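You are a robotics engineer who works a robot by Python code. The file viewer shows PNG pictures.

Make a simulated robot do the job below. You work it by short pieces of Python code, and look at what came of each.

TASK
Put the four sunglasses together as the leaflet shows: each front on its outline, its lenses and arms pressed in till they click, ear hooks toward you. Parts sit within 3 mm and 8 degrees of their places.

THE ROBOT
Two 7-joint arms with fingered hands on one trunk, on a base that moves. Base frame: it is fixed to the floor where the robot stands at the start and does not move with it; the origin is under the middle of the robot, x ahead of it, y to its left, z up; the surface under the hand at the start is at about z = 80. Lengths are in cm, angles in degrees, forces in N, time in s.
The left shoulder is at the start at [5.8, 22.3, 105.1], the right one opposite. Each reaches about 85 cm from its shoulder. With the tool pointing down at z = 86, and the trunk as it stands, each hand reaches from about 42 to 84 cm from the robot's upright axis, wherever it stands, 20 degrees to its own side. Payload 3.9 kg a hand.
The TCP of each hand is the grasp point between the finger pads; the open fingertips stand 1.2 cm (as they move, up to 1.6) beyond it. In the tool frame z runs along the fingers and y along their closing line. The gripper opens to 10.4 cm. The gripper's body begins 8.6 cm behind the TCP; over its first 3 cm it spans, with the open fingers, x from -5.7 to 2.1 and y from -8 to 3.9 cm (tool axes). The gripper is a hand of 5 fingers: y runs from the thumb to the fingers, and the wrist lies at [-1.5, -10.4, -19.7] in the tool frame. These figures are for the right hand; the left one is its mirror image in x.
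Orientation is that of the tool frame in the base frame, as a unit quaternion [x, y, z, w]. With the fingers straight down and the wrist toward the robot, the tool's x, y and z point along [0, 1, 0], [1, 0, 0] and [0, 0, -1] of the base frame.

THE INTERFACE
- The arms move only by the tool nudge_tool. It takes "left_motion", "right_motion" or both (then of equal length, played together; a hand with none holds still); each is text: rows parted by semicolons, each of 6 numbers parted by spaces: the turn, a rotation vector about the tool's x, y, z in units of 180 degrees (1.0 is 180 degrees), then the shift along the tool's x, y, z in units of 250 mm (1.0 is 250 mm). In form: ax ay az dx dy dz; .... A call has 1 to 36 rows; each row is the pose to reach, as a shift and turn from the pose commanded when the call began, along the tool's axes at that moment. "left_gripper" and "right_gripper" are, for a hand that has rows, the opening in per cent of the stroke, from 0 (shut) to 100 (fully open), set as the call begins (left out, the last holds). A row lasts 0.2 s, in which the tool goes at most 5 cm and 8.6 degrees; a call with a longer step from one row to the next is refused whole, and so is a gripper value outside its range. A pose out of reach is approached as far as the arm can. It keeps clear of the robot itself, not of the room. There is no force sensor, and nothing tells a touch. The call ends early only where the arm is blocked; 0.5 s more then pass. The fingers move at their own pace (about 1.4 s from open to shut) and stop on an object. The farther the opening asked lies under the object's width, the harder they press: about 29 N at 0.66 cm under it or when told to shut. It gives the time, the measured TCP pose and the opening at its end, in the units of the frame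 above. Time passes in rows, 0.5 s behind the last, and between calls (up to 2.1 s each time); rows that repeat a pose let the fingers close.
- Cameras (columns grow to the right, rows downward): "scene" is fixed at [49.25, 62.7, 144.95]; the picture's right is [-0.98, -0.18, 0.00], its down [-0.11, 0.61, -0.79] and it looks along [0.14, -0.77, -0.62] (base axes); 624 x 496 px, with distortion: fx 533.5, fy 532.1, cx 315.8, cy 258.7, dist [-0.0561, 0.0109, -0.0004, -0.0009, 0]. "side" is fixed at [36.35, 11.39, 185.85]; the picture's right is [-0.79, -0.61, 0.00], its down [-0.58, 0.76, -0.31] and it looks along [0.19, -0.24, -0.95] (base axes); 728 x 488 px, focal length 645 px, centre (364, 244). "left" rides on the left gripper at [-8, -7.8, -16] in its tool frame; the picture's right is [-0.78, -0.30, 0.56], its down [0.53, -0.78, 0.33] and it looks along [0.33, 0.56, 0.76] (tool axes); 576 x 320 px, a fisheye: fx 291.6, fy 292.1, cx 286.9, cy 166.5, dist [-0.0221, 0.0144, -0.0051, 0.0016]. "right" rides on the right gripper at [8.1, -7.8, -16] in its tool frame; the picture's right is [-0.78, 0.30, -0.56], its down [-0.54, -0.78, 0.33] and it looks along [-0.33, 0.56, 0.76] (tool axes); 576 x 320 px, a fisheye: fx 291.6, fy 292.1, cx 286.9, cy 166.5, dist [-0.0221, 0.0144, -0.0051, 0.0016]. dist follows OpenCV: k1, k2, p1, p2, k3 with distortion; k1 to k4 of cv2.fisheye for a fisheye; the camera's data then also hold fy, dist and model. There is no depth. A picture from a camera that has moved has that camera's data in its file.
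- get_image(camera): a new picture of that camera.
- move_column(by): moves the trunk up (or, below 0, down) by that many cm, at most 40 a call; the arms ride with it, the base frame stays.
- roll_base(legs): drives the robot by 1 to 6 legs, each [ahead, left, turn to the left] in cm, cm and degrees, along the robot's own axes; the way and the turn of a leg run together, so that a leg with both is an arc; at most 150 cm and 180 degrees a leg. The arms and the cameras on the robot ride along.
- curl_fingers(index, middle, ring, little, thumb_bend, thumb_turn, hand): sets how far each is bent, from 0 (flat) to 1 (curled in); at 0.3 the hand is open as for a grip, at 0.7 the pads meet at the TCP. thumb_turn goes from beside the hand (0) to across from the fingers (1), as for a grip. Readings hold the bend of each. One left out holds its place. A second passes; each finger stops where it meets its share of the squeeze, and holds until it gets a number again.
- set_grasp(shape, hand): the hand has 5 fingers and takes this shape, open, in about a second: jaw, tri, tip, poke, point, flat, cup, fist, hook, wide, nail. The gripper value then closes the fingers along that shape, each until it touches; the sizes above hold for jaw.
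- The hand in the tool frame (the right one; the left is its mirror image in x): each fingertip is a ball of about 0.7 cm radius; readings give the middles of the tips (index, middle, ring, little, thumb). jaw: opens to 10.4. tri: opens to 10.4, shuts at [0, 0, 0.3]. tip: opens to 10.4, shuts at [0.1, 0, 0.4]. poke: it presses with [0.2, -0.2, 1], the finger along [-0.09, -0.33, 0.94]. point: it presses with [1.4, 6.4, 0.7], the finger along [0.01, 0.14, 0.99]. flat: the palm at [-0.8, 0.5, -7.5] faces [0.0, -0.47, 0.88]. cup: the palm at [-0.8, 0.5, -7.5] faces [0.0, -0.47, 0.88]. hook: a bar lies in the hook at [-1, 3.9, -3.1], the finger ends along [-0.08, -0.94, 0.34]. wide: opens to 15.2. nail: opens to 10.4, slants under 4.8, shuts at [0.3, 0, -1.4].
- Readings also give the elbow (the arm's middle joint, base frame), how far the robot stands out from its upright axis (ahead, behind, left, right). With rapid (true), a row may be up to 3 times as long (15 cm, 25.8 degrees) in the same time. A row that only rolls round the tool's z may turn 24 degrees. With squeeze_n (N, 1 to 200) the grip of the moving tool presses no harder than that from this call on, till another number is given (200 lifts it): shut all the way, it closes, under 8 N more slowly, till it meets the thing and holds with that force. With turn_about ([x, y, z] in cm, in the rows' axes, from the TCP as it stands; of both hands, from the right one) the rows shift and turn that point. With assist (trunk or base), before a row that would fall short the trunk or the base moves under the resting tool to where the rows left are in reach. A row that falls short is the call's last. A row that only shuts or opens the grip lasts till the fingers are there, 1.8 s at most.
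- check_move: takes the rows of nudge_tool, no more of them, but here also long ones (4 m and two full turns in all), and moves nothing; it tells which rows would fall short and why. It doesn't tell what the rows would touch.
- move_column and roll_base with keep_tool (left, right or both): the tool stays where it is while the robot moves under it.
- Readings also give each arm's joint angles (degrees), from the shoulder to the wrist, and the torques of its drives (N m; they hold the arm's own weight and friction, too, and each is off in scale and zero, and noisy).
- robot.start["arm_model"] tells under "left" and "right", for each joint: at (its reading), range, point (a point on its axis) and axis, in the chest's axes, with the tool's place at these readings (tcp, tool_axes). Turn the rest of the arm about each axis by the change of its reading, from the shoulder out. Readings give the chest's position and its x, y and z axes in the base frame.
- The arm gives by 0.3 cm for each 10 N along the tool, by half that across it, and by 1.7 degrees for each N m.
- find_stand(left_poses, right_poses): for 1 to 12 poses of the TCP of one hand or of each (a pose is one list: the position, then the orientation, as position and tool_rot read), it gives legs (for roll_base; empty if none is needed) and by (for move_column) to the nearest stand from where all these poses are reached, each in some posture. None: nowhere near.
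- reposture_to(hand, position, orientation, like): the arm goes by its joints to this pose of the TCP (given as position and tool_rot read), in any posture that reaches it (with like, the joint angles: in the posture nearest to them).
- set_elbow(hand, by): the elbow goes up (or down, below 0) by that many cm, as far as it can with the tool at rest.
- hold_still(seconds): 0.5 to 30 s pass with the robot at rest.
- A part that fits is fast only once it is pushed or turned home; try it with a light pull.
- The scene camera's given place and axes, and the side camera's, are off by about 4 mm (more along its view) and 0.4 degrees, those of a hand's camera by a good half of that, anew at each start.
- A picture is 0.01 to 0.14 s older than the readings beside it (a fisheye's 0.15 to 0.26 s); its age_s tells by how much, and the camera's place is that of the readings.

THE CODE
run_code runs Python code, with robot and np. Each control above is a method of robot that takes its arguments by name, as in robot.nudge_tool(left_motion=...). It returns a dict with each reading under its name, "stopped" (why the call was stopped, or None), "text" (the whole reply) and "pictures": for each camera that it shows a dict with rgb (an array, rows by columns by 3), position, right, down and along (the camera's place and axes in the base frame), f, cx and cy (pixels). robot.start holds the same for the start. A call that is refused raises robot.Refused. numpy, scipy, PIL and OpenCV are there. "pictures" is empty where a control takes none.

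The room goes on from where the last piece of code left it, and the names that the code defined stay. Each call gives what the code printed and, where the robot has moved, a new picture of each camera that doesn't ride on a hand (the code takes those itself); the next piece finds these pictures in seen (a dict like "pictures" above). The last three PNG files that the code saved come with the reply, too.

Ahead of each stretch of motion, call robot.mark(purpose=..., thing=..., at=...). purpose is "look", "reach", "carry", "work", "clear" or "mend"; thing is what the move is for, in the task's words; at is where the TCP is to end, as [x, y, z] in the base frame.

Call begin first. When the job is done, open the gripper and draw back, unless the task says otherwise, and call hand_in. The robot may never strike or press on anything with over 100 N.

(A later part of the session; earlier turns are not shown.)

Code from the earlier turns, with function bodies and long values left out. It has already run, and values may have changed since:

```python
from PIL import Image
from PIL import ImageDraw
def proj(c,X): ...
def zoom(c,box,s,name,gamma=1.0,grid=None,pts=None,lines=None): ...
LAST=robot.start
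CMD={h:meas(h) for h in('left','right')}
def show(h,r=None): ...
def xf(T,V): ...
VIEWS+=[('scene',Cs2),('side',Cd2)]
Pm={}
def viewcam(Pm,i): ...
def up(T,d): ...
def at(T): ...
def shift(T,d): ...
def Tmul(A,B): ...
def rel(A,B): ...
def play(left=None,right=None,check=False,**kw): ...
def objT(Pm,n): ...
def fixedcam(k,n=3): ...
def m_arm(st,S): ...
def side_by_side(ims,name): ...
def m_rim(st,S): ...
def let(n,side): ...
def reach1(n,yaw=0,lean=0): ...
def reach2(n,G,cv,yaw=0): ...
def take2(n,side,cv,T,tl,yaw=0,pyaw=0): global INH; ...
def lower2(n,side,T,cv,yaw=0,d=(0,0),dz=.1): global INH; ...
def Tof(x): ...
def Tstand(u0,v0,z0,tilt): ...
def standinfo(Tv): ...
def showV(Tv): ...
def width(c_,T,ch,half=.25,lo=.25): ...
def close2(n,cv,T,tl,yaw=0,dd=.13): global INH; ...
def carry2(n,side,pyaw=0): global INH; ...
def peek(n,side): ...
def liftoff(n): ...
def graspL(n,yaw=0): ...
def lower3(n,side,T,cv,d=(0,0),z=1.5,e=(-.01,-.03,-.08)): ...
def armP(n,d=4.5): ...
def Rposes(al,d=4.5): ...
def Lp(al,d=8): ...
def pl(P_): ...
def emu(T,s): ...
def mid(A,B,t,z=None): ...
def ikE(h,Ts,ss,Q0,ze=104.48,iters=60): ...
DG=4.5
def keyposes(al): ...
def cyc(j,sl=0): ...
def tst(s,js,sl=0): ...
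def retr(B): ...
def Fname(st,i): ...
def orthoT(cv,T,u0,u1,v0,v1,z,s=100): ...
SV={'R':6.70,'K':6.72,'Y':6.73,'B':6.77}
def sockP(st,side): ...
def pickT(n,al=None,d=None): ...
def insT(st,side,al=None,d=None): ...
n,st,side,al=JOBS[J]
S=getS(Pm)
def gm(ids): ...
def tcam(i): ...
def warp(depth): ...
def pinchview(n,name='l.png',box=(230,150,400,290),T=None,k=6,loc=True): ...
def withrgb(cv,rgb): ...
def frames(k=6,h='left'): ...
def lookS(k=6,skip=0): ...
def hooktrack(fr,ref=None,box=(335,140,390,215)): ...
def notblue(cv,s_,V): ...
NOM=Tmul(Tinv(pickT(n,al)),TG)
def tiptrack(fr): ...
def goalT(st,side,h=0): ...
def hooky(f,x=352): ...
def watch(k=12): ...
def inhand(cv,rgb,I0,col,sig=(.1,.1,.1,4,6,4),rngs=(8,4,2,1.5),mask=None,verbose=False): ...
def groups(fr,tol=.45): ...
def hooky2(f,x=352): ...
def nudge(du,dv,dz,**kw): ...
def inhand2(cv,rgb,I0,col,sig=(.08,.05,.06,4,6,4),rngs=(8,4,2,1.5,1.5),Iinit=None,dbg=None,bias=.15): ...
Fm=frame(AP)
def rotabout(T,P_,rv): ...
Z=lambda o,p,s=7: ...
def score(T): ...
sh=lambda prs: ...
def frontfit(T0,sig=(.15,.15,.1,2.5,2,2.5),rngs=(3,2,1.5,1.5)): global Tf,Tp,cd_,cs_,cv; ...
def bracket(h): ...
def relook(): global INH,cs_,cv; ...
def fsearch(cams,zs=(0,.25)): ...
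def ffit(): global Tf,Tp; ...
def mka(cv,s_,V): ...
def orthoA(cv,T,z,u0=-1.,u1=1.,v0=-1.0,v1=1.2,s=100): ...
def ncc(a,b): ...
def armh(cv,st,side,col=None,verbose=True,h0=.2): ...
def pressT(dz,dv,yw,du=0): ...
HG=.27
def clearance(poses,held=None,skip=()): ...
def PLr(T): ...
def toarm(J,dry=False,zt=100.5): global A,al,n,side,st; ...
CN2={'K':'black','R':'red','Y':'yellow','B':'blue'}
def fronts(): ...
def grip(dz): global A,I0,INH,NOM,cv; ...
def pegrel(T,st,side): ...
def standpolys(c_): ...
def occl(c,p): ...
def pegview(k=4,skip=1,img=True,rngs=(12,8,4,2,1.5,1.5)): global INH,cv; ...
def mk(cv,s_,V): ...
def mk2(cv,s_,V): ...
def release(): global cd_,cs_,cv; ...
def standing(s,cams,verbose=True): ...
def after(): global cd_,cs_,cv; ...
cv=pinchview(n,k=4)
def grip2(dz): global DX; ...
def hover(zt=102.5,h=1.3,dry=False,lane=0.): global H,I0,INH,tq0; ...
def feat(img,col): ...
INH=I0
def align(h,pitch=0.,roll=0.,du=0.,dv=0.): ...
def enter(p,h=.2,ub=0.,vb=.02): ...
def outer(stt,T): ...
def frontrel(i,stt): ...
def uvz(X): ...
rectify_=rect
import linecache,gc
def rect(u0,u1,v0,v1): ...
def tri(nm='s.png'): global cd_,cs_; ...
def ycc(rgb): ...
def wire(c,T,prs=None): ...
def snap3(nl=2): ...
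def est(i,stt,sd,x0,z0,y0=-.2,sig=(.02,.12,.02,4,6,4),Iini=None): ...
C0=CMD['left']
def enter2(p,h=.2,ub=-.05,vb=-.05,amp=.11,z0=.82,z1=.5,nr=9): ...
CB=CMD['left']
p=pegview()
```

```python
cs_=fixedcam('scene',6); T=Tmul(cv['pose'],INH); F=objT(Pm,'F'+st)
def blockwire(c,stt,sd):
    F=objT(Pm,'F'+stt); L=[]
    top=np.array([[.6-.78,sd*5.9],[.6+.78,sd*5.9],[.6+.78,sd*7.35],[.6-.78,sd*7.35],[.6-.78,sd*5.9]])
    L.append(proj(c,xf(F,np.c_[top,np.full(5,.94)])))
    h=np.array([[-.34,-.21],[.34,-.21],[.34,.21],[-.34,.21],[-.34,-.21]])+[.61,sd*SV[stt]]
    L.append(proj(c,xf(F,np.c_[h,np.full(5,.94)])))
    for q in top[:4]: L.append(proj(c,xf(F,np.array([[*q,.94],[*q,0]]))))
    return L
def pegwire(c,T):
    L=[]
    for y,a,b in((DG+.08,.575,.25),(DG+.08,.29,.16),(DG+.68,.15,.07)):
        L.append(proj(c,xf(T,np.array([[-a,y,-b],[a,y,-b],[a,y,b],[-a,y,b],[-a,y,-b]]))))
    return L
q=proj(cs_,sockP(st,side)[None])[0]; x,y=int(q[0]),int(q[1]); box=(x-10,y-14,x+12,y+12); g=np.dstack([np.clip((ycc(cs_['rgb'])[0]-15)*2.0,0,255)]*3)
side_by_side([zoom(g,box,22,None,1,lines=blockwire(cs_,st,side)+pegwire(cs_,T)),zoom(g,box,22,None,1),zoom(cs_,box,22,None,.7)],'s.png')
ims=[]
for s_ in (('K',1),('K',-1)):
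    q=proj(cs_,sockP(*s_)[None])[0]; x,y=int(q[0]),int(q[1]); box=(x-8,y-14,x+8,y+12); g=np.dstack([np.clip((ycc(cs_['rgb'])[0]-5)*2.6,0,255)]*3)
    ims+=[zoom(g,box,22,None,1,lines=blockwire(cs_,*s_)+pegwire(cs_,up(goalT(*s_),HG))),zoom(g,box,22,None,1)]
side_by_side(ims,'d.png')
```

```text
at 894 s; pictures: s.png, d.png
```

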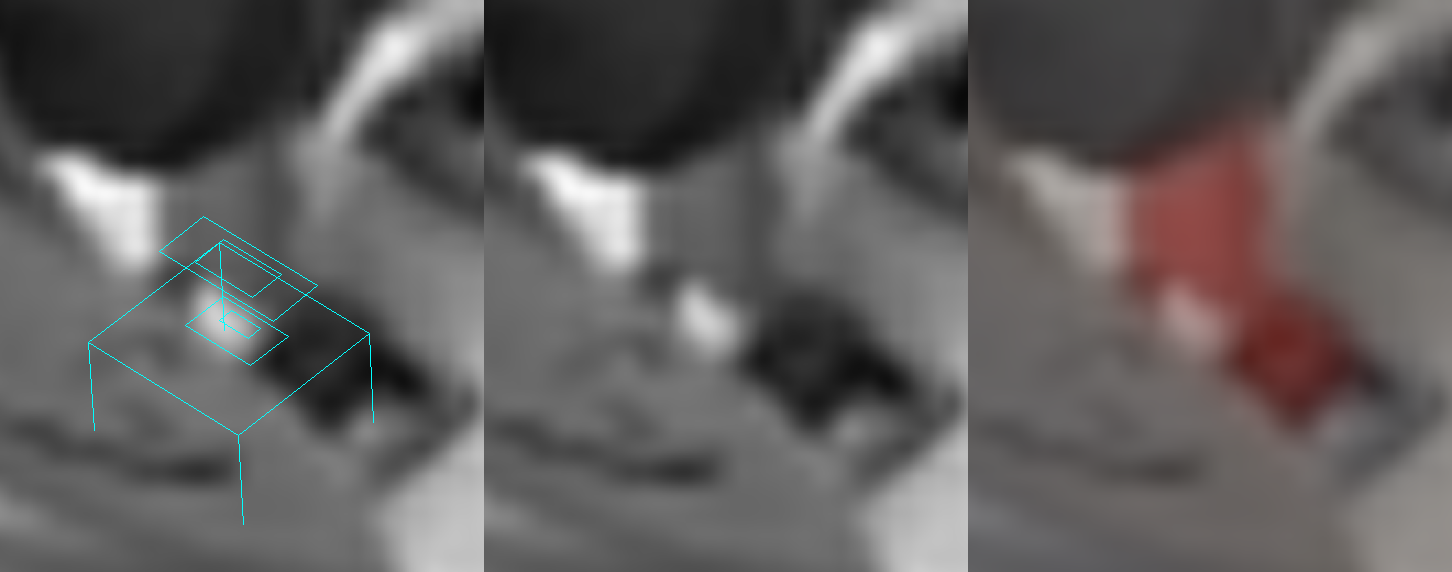

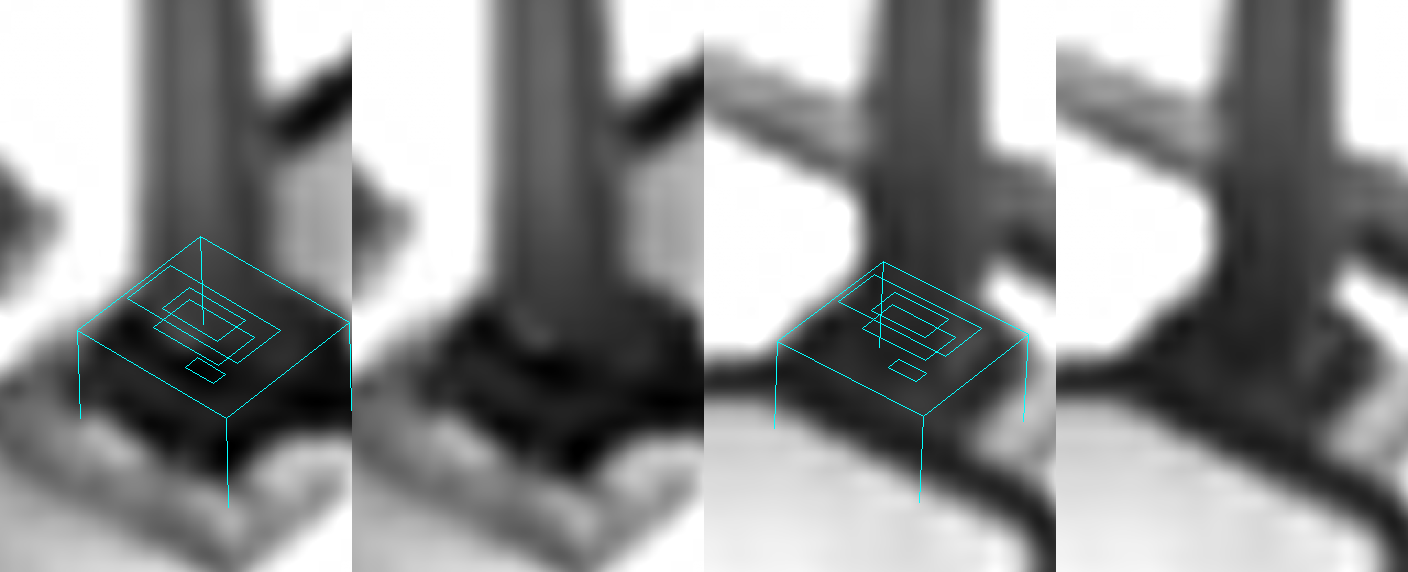

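```python
for i in list(range(140,146))+list(range(163,168))+list(range(173,190)):
    c=VIEWS[i][1]; c_=viewcam(Pm,i); print(i,'cmd',np.round(PLr(c['cmd']),2),'true',np.round(PLr(c_['pose']),2),'defl',np.round((c_['pose'][0]-c['cmd'][0])@Fm,2),'rot',rel(c_['pose'],c['cmd'])[3:])
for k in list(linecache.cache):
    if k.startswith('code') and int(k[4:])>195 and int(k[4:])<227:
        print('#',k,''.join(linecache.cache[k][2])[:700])
```

```text
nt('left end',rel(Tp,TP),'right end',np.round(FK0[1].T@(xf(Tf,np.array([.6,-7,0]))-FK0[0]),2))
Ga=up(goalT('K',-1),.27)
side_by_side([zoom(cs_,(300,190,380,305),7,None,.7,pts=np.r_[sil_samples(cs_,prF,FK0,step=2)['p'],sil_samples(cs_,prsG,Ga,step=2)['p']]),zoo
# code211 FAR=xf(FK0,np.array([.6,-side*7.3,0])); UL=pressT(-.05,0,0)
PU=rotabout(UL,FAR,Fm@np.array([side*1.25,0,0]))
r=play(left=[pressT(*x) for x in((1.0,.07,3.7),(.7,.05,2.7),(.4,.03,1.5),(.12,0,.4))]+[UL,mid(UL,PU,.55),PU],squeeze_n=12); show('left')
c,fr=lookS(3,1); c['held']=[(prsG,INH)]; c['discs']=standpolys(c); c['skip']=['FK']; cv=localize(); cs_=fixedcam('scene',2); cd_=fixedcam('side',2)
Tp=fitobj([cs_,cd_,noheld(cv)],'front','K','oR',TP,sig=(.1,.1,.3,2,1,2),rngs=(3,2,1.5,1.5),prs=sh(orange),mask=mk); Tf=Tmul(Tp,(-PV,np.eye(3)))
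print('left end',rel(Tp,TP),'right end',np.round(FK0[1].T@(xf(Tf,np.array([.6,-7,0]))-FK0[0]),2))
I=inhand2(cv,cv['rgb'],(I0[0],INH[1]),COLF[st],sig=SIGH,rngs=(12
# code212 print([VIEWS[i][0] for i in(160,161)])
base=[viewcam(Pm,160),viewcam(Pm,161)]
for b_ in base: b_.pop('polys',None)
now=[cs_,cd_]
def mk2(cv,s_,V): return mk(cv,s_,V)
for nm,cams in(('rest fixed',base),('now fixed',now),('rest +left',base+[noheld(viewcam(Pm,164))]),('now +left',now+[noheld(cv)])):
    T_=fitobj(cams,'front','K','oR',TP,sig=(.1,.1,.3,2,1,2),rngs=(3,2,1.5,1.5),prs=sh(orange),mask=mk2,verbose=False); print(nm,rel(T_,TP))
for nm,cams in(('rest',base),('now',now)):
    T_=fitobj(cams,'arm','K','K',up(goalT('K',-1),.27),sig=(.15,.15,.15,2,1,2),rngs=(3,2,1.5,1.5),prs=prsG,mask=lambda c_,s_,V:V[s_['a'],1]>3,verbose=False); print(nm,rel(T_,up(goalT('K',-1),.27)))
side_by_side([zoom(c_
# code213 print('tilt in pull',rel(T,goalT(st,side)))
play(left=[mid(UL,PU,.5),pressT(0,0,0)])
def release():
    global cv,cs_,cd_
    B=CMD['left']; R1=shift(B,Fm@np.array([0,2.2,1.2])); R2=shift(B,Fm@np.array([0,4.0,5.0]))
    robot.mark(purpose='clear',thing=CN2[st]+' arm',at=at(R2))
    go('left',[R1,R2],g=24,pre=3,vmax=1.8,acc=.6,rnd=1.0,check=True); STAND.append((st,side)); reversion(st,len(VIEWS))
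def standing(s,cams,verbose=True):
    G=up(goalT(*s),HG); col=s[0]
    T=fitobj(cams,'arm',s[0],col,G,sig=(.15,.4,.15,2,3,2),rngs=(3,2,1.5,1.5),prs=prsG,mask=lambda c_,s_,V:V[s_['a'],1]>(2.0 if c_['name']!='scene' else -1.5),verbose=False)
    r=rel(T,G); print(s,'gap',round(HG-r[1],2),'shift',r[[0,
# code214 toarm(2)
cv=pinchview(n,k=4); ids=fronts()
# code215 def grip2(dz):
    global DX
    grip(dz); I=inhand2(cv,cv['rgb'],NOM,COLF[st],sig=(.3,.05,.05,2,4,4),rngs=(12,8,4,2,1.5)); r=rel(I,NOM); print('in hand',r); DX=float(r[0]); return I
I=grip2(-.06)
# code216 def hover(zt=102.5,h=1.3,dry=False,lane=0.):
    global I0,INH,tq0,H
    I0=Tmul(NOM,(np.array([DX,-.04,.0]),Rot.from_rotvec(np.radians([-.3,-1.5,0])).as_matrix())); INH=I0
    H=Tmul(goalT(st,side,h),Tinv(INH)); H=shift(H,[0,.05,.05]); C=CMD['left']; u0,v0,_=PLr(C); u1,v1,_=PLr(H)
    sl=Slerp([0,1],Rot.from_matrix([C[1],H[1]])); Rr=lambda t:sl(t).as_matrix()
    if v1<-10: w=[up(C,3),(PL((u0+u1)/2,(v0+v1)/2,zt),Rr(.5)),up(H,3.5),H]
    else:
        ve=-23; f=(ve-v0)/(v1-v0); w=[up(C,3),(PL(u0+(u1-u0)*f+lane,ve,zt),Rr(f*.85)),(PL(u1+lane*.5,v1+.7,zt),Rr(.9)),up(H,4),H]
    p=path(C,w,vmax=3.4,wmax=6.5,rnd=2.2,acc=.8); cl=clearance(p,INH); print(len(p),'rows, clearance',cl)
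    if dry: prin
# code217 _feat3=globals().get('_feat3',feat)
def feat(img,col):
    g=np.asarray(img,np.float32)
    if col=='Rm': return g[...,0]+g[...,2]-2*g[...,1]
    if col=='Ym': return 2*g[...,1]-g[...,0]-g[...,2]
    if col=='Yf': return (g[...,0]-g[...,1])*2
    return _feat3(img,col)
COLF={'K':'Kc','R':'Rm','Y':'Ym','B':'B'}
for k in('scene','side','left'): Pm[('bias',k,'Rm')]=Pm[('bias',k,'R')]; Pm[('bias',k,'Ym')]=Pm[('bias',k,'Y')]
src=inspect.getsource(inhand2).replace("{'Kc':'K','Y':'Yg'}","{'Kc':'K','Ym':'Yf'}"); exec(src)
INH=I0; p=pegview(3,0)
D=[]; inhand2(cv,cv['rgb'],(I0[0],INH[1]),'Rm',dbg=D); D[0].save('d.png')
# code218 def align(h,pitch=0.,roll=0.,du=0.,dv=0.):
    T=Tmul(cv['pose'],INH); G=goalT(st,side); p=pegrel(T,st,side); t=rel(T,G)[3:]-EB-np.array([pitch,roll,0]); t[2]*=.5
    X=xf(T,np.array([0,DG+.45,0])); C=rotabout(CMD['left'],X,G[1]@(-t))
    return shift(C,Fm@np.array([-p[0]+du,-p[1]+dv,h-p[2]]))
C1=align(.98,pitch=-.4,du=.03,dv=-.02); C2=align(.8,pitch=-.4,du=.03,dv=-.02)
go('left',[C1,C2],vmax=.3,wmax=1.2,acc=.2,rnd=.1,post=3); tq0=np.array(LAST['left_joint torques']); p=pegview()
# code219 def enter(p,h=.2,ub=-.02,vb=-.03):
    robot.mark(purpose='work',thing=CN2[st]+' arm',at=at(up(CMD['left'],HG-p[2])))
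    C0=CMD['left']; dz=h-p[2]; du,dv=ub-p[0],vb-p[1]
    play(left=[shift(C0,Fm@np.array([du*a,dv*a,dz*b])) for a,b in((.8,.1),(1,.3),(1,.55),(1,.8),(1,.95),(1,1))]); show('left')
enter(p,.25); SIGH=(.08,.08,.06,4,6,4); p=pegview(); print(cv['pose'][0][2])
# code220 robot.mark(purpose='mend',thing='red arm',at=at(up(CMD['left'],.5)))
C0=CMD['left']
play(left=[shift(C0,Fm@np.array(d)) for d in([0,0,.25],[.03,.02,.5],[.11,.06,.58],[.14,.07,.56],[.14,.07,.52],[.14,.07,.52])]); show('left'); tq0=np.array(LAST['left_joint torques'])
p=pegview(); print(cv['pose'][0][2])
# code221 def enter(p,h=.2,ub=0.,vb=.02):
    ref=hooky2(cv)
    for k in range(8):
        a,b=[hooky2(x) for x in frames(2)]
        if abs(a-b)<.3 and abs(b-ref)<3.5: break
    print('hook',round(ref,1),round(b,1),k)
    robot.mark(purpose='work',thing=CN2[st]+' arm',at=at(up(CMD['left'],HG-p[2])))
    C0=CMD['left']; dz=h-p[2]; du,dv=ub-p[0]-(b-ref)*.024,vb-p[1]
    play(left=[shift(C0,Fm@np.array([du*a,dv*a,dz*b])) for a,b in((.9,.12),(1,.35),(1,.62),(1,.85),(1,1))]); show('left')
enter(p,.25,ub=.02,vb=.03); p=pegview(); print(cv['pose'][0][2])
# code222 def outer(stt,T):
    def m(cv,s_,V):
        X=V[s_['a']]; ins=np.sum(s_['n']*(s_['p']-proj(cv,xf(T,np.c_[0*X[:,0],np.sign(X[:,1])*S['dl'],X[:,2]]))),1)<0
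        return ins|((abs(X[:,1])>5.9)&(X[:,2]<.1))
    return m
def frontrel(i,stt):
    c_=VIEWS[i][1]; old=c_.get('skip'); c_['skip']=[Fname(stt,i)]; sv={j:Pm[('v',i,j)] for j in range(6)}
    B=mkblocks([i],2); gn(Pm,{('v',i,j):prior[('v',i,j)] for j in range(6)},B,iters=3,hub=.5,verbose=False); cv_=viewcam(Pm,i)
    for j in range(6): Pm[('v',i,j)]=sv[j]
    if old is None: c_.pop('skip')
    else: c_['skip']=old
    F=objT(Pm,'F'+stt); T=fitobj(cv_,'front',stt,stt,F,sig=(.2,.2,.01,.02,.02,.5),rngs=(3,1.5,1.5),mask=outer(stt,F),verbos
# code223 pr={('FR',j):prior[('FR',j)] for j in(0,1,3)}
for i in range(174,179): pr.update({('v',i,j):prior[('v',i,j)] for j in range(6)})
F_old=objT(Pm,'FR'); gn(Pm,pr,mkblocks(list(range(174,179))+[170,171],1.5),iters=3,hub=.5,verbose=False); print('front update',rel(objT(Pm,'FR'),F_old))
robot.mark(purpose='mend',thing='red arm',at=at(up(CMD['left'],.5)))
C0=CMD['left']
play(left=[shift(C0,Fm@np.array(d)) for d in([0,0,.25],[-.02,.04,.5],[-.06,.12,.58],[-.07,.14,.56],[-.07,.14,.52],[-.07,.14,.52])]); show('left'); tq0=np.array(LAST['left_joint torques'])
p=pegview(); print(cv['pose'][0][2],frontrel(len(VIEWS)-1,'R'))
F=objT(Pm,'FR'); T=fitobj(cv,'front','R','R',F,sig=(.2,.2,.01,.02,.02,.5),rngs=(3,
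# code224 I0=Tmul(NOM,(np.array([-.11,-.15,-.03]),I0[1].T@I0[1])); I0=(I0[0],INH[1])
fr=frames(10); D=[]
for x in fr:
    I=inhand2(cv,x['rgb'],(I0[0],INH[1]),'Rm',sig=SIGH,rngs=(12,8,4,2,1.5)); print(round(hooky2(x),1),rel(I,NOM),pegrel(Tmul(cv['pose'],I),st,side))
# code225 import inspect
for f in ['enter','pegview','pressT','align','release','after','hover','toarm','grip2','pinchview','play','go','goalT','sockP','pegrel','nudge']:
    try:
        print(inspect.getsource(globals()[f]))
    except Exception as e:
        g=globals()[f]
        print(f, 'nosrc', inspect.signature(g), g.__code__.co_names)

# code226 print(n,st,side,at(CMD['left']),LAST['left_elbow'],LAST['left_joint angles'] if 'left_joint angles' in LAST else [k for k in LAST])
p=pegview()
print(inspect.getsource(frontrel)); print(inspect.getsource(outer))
at 894 s; pictures: none, as the robot has not moved
```

```python
for i in list(range(140,146))+list(range(163,168))+list(range(173,190)):
    c=VIEWS[i][1]; c_=viewcam(Pm,i); print(i,'cmd',np.round(PLr(c['cmd']),2),'true',np.round(PLr(c_['pose']),2),'defl',np.round((c_['pose'][0]-c['cmd'][0])@Fm,2),'rot',rel(c_['pose'],c['cmd'])[3:])
print(np.round(PLr((sockP('R',-1),0)),2),np.round(PLr((sockP('K',1),0)),2),np.round(PLr((sockP('K',-1),0)),2))
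print({k:np.round([Pm[(k,j)] for j in range(4)],2).tolist() for k in sorted({k[0] for k in Pm if isinstance(k,tuple) and isinstance(k[0],str) and k[0][0]=='F' and len(k)==2})})
```

```text
140 cmd [  5.7 -15.1  89.2] true [  5.9 -15.2  89. ] defl [ 0.21 -0.12 -0.18] rot [-0.23  0.21 -0.01]
141 cmd [  5.7 -15.1  88.2] true [  5.8 -15.3  87.9] defl [ 0.09 -0.11 -0.3 ] rot [-0.22  0.17  0.02]
142 cmd [  5.7 -15.1  87.6] true [  5.8 -15.2  87.6] defl [ 0.04 -0.17 -0.03] rot [-0.3   0.08  0.04]
143 cmd [  5.8 -14.9  87.1] true [  5.8 -15.1  87.5] defl [-0.   -0.17  0.33] rot [-0.48 -0.03  0.26]
144 cmd [  5.8 -15.3  87.7] true [  5.7 -15.4  87.7] defl [-0.04 -0.12  0.03] rot [-0.08 -0.08  0.06]
145 cmd [  5.8 -15.   87.6] true [  5.8 -15.2  87.7] defl [-0.01 -0.23  0.11] rot [-0.01  0.02  0.17]
163 cmd [ 5.8 -1.7 88.8] true [ 5.8 -1.7 88.8] defl [ 0.04  0.04 -0.01] rot [-0.05  0.26 -0.07]
164 cmd [ 5.8 -1.9 88.1] true [ 5.8 -2.  88. ] defl [ 0.01 -0.09 -0.1 ] rot [-0.06  0.17  0.01]
165 cmd [ 5.8 -1.8 87.5] true [ 5.8 -1.8 87.6] defl [0.02 0.03 0.02] rot [-0.2   0.14  0.1 ]
166 cmd [ 5.8 -1.7 86.4] true [ 5.8 -1.7 87.2] defl [-0.    0.02  0.8 ] rot [-0.37 -0.28  0.64]
167 cmd [ 5.8 -2.  87.9] true [ 5.8 -1.9 87.7] defl [-0.05  0.03 -0.16] rot [-0.12 -0.12 -0.19]
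173 cmd [ 5.8  2.4 88.8] true [ 5.9  2.3 88.5] defl [ 0.08 -0.05 -0.33] rot [-0.03  0.19  0.13]
174 cmd [ 5.8  2.4 88.8] true [ 5.9  2.4 88.5] defl [ 0.07 -0.02 -0.31] rot [-0.03  0.2   0.12]
175 cmd [ 5.8  2.4 88.6] true [ 5.9  2.4 88.3] defl [ 0.12 -0.   -0.22] rot [0.27 0.01 0.1 ]
176 cmd [ 5.7  2.4 87.9] true [ 5.7  2.3 88. ] defl [ 0.06 -0.11  0.15] rot [ 0.21 -0.04  0.21]
177 cmd [ 5.8  2.5 88.4] true [ 5.8  2.4 88.3] defl [ 0.01 -0.07 -0.1 ] rot [0.25 0.04 0.1 ]
178 cmd [ 5.9  2.5 87.7] true [ 5.9  2.5 87.9] defl [ 0.07 -0.06  0.23] rot [ 0.11 -0.13  0.28]
179 cmd [ 5.8  2.7 88.2] true [ 5.8  2.5 88. ] defl [ 0.05 -0.14 -0.19] rot [0.24 0.02 0.08]
180 cmd [ 5.8  2.7 88.2] true [ 5.8  2.5 88. ] defl [ 0.06 -0.14 -0.2 ] rot [0.26 0.01 0.09]
181 cmd [ 5.8  2.7 88.2] true [ 5.9  2.6 88.1] defl [ 0.11 -0.07 -0.13] rot [ 0.2  -0.    0.06]
182 cmd [ 5.8  2.7 88.2] true [ 5.8  2.6 88.1] defl [ 0.06 -0.13 -0.18] rot [0.27 0.02 0.09]
183 cmd [ 5.7  2.7 87.7] true [ 5.7  2.6 87.8] defl [-0.03 -0.11  0.15] rot [ 0.11 -0.11  0.37]
184 cmd [ 5.7  2.7 87.7] true [ 5.7  2.6 87.9] defl [-0.04 -0.12  0.18] rot [ 0.13 -0.13  0.38]
185 cmd [ 5.7  2.7 87.7] true [ 5.7  2.6 87.9] defl [-0.04 -0.12  0.18] rot [ 0.11 -0.12  0.37]
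186 cmd [ 5.7  2.5 87.6] true [ 5.8  2.4 87.9] defl [ 0.03 -0.17  0.28] rot [ 0.1  -0.08  0.33]
187 cmd [ 5.7  2.6 88.2] true [ 5.7  2.5 88.1] defl [ 0.05 -0.09 -0.14] rot [0.3  0.02 0.03]
188 cmd [ 5.6  2.4 87.5] true [ 5.7  2.4 87.8] defl [ 0.11 -0.01  0.29] rot [ 0.11 -0.04  0.3 ]
189 cmd [ 5.6  2.5 87.2] true [ 5.7  2.4 87.7] defl [ 0.1  -0.09  0.55] rot [-0.06 -0.31  0.42]
[ 5.8  2.1 82.8] [ 5.8 -2.1 82.8] [  5.7 -15.6  82.8]
Traceback (most recent call last):
  File "code249", line 4, in <module>
    print({k:np.round([Pm[(k,j)] for j in range(4)],2).tolist() for k in sorted({k[0] for k in Pm if isinstance(k,tuple) and isinstance(k[0],str) and k[0][0]=='F' and len(k)==2})})
                       ~~^^^^^^^
KeyError: ('FB', 2)
at 894 s; pictures: none, as the robot has not moved
```

```python
cand=[]
for i,(nm,c) in enumerate(VIEWS):
    if nm not in('left','right') or ('v',i,0) not in Pm: continue
    c_=viewcam(Pm,i)
    for a,lim in (('a6',999),('a5',999),('a4',999),('a2',999),('a0',999),('a7',172),('a1',162),('a3',139)):
        if i>=lim: continue
        Ta=objT(Pm,a); X=xf(Ta,np.array([[0,.4,-.2]])); D=c_['position']-X[0]; d=np.linalg.norm(D)
        if -D@np.array(c_['along'])<.5*d: continue
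        q=proj(c_,X)[0]; Dl=D@Ta[1]
        if 12<q[0]<564 and 12<q[1]<308 and d<30:
            s_=proj(c_,xf(Ta,np.array([[0,.4,-.7],[0,.4,.3]]))); cand.append((-round(float(np.linalg.norm(s_[0]-s_[1])),1),i,a,np.round(Dl).tolist(),q))
cand.sort(key=lambda x:x[0]); seen_=set(); sel=[]
for c_ in cand:
    key=(c_[2],tuple(np.round(np.array(c_[3])/4)))
    if key in seen_: continue
    seen_.add(key); sel.append(c_)
sel=sel[:12]; im=Image.new('RGB',(1440,1080))
for k,(s_,i,a,Dl,q) in enumerate(sel):
    print(k,s_,i,a,Dl); c_=viewcam(Pm,i); im.paste(zoom(c_,(q[0]-15,q[1]-15,q[0]+15,q[1]+15),12,None,.8),(360*(k%4),360*(k//4)))
im.save('l.png')
```

```text
0 -12.6 159 a2 [-4.0, -21.0, 7.0]
1 -12.4 137 a4 [-5.0, -21.0, 7.0]
2 -11.8 159 a1 [-9.0, -21.0, 7.0]
3 -11.6 137 a3 [-9.0, -21.0, 7.0]
4 -11.6 169 a7 [-9.0, -21.0, 7.0]
5 -11.1 139 a4 [-4.0, -21.0, 11.0]
6 -10.9 159 a0 [-13.0, -21.0, 7.0]
7 -10.8 172 a6 [-13.0, -21.0, 7.0]
8 -10.7 137 a2 [-13.0, -21.0, 7.0]
9 -10.3 124 a6 [-10.0, -15.0, 16.0]
10 -10.0 39 a2 [-9.0, -14.0, 16.0]
11 -9.9 110 a2 [-14.0, -9.0, 16.0]
at 894 s; pictures: l.png
```

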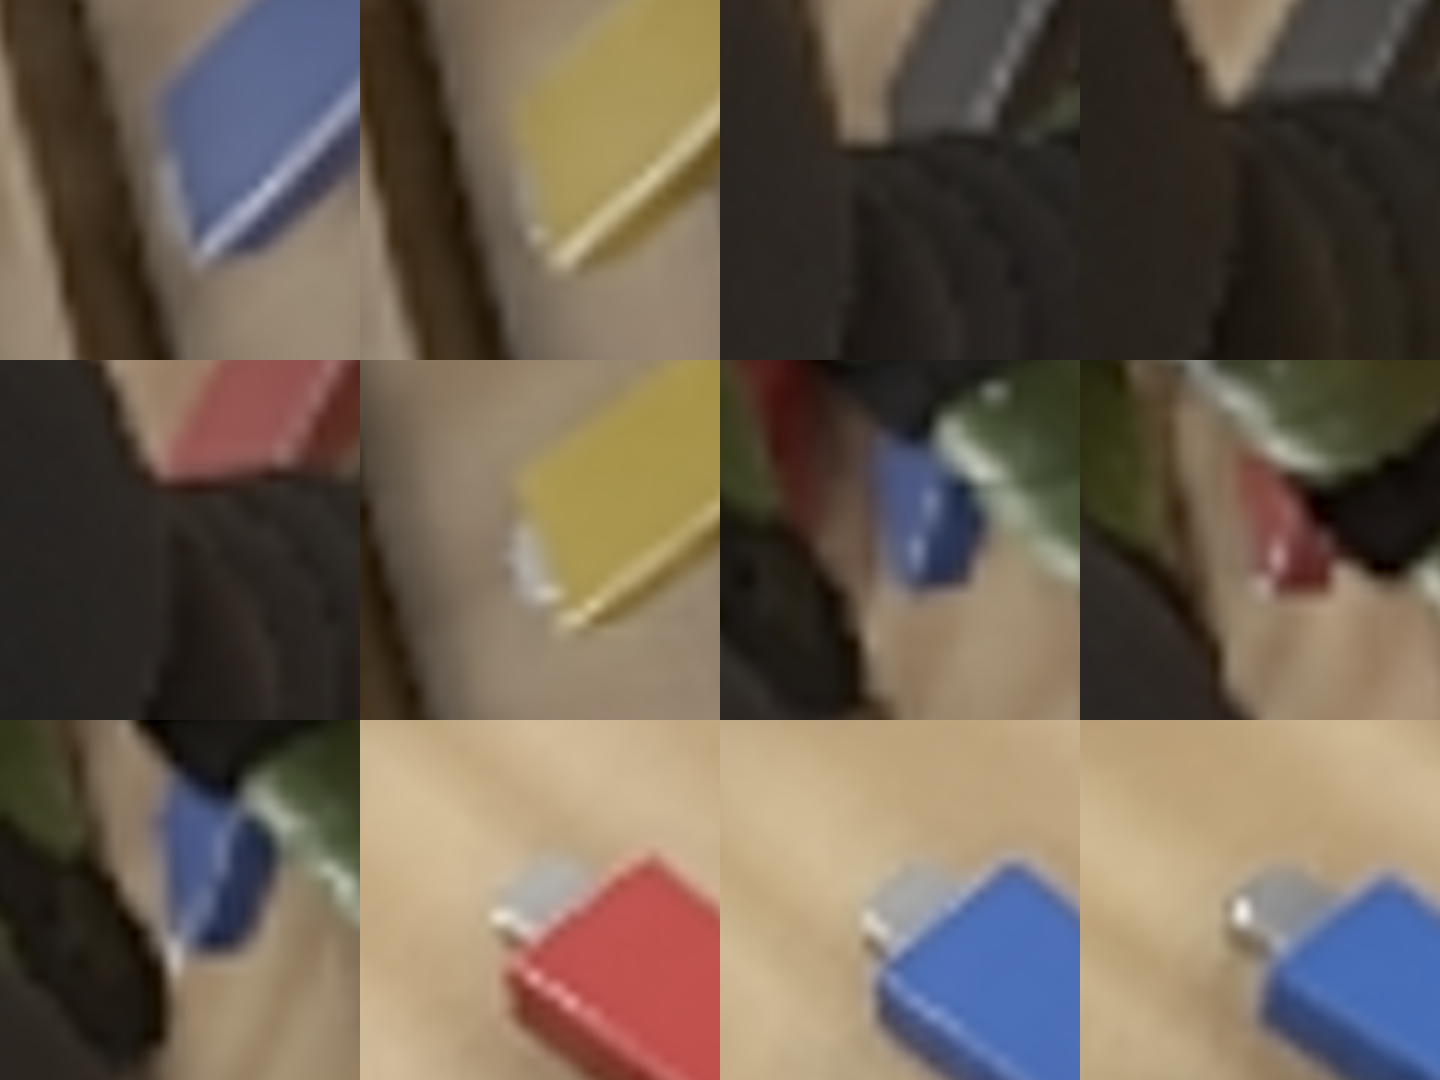

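```python
cd_=fixedcam('side',6); p=pegview(img=False); T=Tmul(cv['pose'],INH); print(frontrel(len(VIEWS)-1,'R'))
g=np.dstack([np.clip((ycc(cd_['rgb'])[0]-15)*1.7,0,255)]*3)
def outl(c,T):
    L=[]
    for z in(-.25,.25):
        P=np.array([[.575,DG],[.37,DG-9.7],[-1.89,-8.61],[-2.56,-8.16],[-.41,-5.05],[-.575,DG],[.575,DG]])
        X=np.concatenate([np.linspace(P[k],P[k+1],6) for k in range(len(P)-1)]); L.append(proj(c,xf(T,np.c_[X,np.full(len(X),z)])))
    return L
q=proj(cd_,sockP(st,side)[None]+[0,0,6])[0]; x,y=int(q[0]),int(q[1]); box=(x-14,y-18,x+42,y+20)
Ls=outl(cd_,T)+blockwire(cd_,'R',-1)+outl(cd_,up(goalT('K',1),HG))+blockwire(cd_,'K',1)
zoom(g,box,25,'d.png',1,lines=Ls); zoom(cd_,box,25,'s.png',.7)
```

```text
n 520 mad 0.356 step 0.001
view 190 [-0.06 -0.09 -0.09  0.09 -0.   -0.05] true-cmd [ 0.03 -0.12  0.55 -0.43 -0.17 -0.2 ]
hook [167.1, 167.1, 167.1, 167.1] inh [-0.13 -0.55 -0.07  1.15 -0.94 -2.54] PEG u,v / shoulder z [-0.02 -0.03  0.76] tilt [-0.6  -0.47 -1.78] F [ 0.9 -1.2 11.9]
[-0.01  0.05 -0.  ]
at 902 s; pictures: d.png, s.png
```

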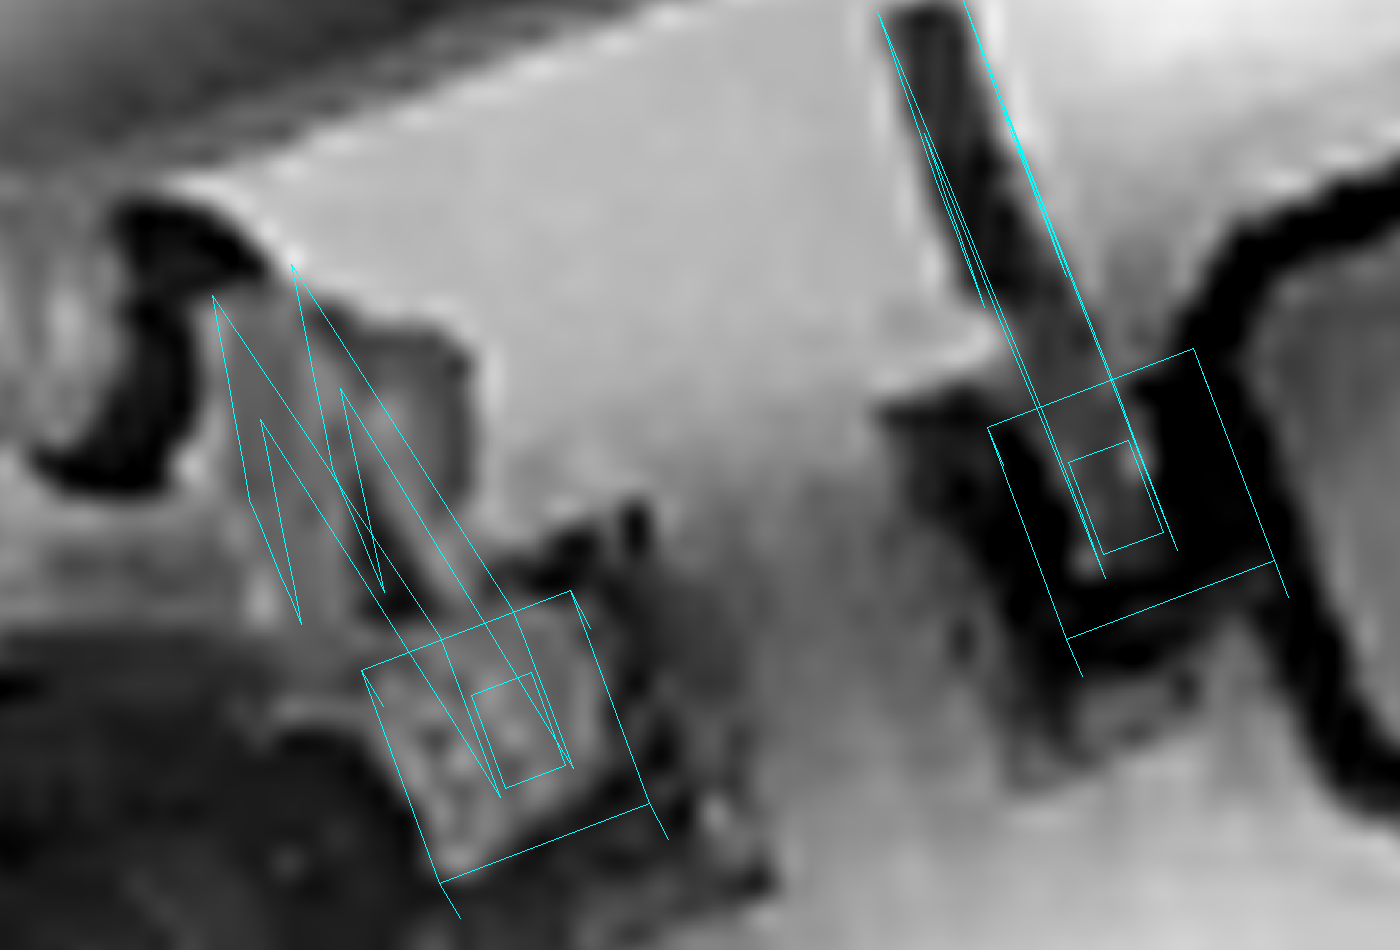

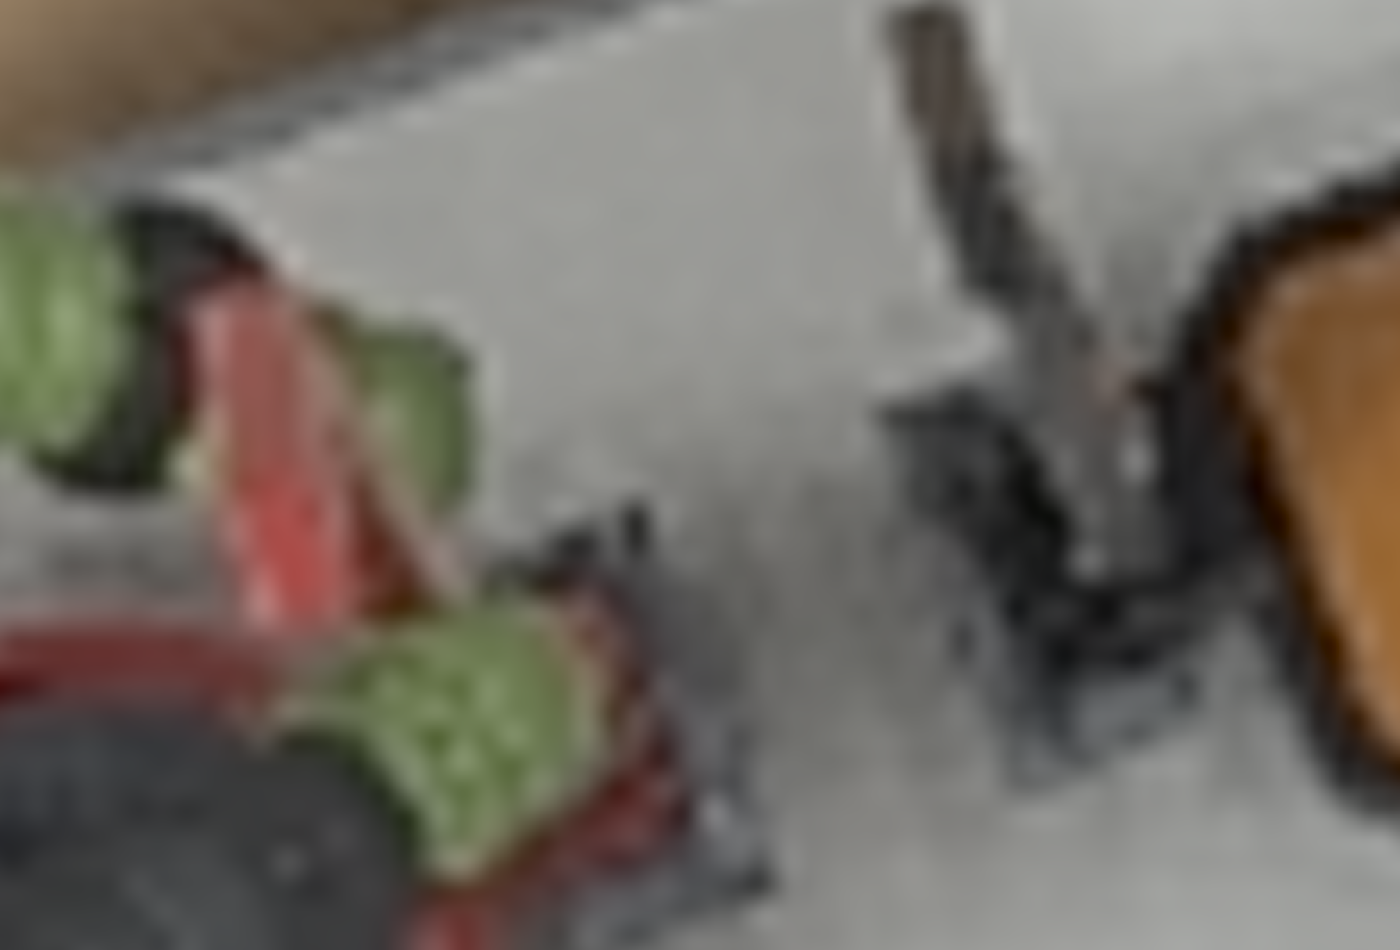

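```python
ims=[]
for a,lim in (('a3',139),('a1',162),('a7',172),('a6',999),('a5',999),('a4',999),('a2',999),('a0',999)):
    cand=[]
    for i,(nm,c) in enumerate(VIEWS):
        if nm not in('left','right') or ('v',i,0) not in Pm or i>=lim: continue
        c_=viewcam(Pm,i); Ta=objT(Pm,a); X=xf(Ta,np.array([[0,.4,0],[0,-9.5,0],[-2.2,-12.9,0]])); D=c_['position']-X; d=np.linalg.norm(D,axis=1)
        if (-D@np.array(c_['along'])<.4*d).any(): continue
        q=proj(c_,X)
        if (q[:,0]>10).all() and (q[:,0]<566).all() and (q[:,1]>10).all() and (q[:,1]<310).all() and not occl(c_,q).any(): cand.append((round(float((d*d/D[:,2]).max()),1),i))
    cand.sort(); print(a,cand[:4])
    if not cand: continue
    c_=viewcam(Pm,cand[0][1]); im=rectify_(c_,objT(Pm,a),(-3,1),(-13.8,1.0),0,s=45); d=ImageDraw.Draw(im)
    for poly,_,_2 in m_arm('K',S):
        for x,y in poly: px,py=(x+3)*45,(1-y)*45; d.ellipse([px-1.5,py-1.5,px+1.5,py+1.5],fill=(255,0,0) if a not in('a7','a6') else (0,0,255))
    ims.append(im)
side_by_side(ims,'l.png')
```

```text
a3 [(25.8, 111), (26.0, 110), (27.0, 106), (39.5, 30)]
a1 [(25.3, 76), (26.2, 73), (39.4, 38), (40.9, 106)]
a7 [(33.2, 47), (33.4, 44), (41.0, 3), (55.4, 135)]
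a6 [(22.1, 29), (23.7, 28), (24.0, 30), (34.9, 121)]
a5 [(25.7, 29), (27.1, 28), (27.1, 30), (38.6, 59)]
a4 [(22.1, 110), (22.1, 111), (23.4, 106), (31.8, 29)]
a2 [(21.8, 76), (23.1, 73), (32.1, 111), (32.5, 110)]
a0 [(31.4, 76), (31.5, 73), (97.0, 154), (99.5, 139)]
at 902 s; pictures: l.png
```

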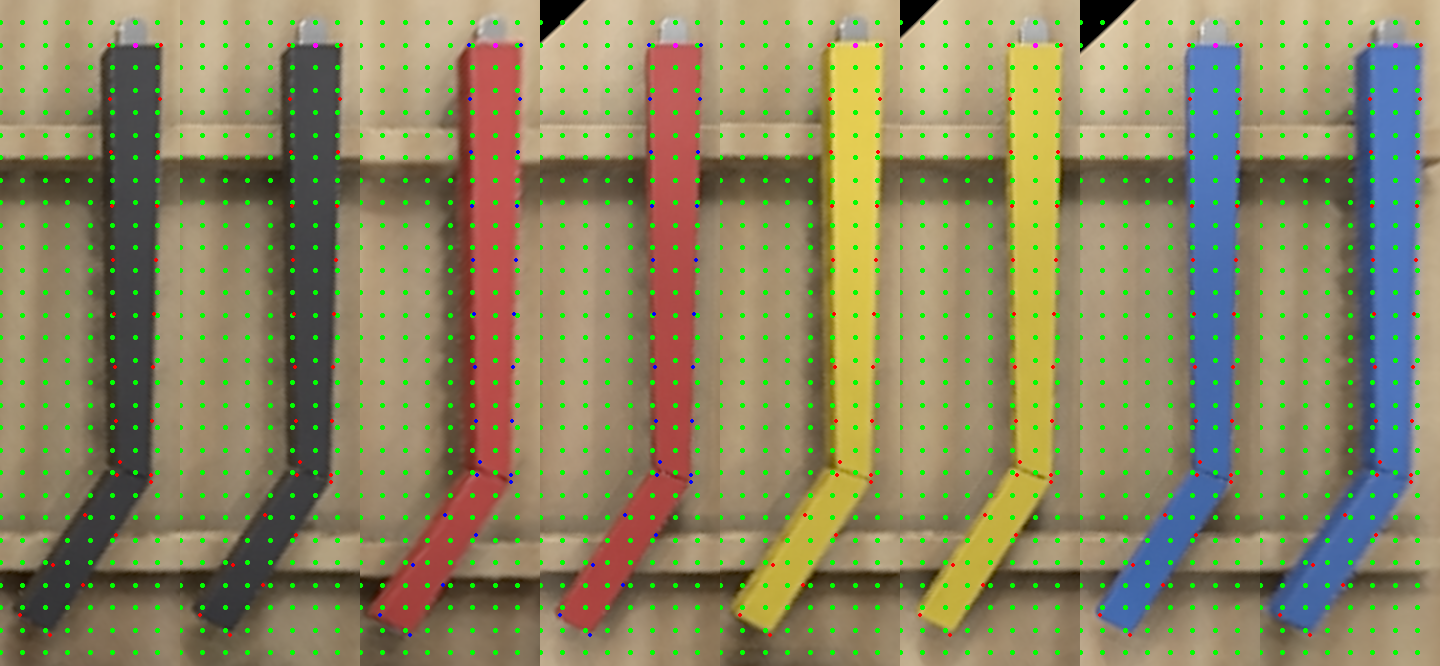

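```python
def srcof(name):
    out=None
    for k in sorted([k for k in linecache.cache if k.startswith('code')],key=lambda k:int(k[4:])):
        L=linecache.cache[k][2]
        for j,l in enumerate(L):
            if l.startswith('def '+name+'('):
                e=j+1
                while e<len(L) and L[e].startswith((' ','\t')): e+=1
                out=''.join(L[j:e])
    return out
for f in('find_edges','eres','gn','verts','topo','p2T','occl','sub','noheld','viewcam','proj'): print(srcof(f))
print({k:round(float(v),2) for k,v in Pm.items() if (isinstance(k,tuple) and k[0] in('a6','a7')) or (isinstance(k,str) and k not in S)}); print(objT(Pm,'a6'))
```

```text
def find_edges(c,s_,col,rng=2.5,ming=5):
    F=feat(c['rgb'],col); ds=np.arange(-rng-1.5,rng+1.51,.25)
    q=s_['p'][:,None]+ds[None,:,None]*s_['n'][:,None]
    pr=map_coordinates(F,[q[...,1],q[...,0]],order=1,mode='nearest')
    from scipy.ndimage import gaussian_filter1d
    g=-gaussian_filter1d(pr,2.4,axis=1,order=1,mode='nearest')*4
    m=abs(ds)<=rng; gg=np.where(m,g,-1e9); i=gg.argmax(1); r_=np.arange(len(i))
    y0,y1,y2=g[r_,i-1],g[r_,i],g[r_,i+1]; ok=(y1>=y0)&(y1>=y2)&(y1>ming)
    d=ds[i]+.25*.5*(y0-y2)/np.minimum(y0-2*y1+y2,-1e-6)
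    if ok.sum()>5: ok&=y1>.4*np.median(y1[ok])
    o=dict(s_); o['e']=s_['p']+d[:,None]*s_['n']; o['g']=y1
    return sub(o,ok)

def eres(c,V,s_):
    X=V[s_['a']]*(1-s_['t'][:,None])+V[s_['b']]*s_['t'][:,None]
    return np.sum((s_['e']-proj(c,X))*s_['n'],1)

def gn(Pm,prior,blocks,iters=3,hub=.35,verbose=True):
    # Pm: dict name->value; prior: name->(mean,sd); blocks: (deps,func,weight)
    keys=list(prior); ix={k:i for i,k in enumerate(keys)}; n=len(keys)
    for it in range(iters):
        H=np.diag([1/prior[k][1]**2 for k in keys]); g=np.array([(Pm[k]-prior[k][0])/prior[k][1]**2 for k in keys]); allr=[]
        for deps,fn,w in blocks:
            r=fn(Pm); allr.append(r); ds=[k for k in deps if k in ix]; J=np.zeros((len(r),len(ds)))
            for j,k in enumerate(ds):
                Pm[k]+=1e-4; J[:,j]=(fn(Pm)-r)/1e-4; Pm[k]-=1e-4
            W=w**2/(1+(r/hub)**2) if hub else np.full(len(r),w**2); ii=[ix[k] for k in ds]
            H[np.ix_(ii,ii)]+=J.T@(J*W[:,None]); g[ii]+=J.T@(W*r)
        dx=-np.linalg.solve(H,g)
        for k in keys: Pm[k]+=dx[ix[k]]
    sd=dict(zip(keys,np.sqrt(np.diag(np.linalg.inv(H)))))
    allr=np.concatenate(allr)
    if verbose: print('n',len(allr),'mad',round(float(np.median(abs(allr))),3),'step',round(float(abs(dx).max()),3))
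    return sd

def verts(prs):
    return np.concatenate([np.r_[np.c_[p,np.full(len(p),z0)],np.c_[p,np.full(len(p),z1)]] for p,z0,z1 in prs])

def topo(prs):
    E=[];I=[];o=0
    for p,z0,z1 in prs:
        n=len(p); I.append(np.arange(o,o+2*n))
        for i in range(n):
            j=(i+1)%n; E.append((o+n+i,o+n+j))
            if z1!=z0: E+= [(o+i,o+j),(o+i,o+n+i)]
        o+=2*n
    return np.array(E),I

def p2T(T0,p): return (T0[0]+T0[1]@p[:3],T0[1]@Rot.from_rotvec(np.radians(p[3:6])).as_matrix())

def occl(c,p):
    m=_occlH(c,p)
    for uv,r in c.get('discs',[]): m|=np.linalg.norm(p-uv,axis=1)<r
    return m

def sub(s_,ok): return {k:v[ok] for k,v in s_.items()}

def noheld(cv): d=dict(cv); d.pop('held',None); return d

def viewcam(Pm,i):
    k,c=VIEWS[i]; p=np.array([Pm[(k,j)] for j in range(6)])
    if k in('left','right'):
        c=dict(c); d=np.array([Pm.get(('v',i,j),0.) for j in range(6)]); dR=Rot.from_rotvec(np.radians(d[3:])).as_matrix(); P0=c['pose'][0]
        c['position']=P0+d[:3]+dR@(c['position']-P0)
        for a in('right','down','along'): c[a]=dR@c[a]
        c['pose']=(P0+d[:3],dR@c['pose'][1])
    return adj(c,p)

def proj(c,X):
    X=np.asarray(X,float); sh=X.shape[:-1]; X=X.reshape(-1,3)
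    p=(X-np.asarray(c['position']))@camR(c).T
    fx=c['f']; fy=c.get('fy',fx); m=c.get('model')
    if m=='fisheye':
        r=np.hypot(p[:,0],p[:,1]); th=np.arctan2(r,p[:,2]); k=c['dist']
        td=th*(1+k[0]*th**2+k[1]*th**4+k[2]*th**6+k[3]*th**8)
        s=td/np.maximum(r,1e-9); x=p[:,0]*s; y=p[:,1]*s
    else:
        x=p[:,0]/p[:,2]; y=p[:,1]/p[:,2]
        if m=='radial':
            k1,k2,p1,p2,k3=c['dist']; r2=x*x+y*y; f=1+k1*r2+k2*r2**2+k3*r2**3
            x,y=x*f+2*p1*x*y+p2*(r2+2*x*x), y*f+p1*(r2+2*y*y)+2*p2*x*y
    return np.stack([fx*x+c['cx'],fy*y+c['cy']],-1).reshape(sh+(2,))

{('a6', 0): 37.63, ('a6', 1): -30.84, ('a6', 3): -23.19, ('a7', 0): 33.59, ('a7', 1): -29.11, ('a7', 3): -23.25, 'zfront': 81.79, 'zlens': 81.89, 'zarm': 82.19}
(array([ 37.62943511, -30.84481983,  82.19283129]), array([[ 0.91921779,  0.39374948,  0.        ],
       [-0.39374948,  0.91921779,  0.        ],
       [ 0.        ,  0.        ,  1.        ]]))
at 902 s; pictures: none, as the robot has not moved
```

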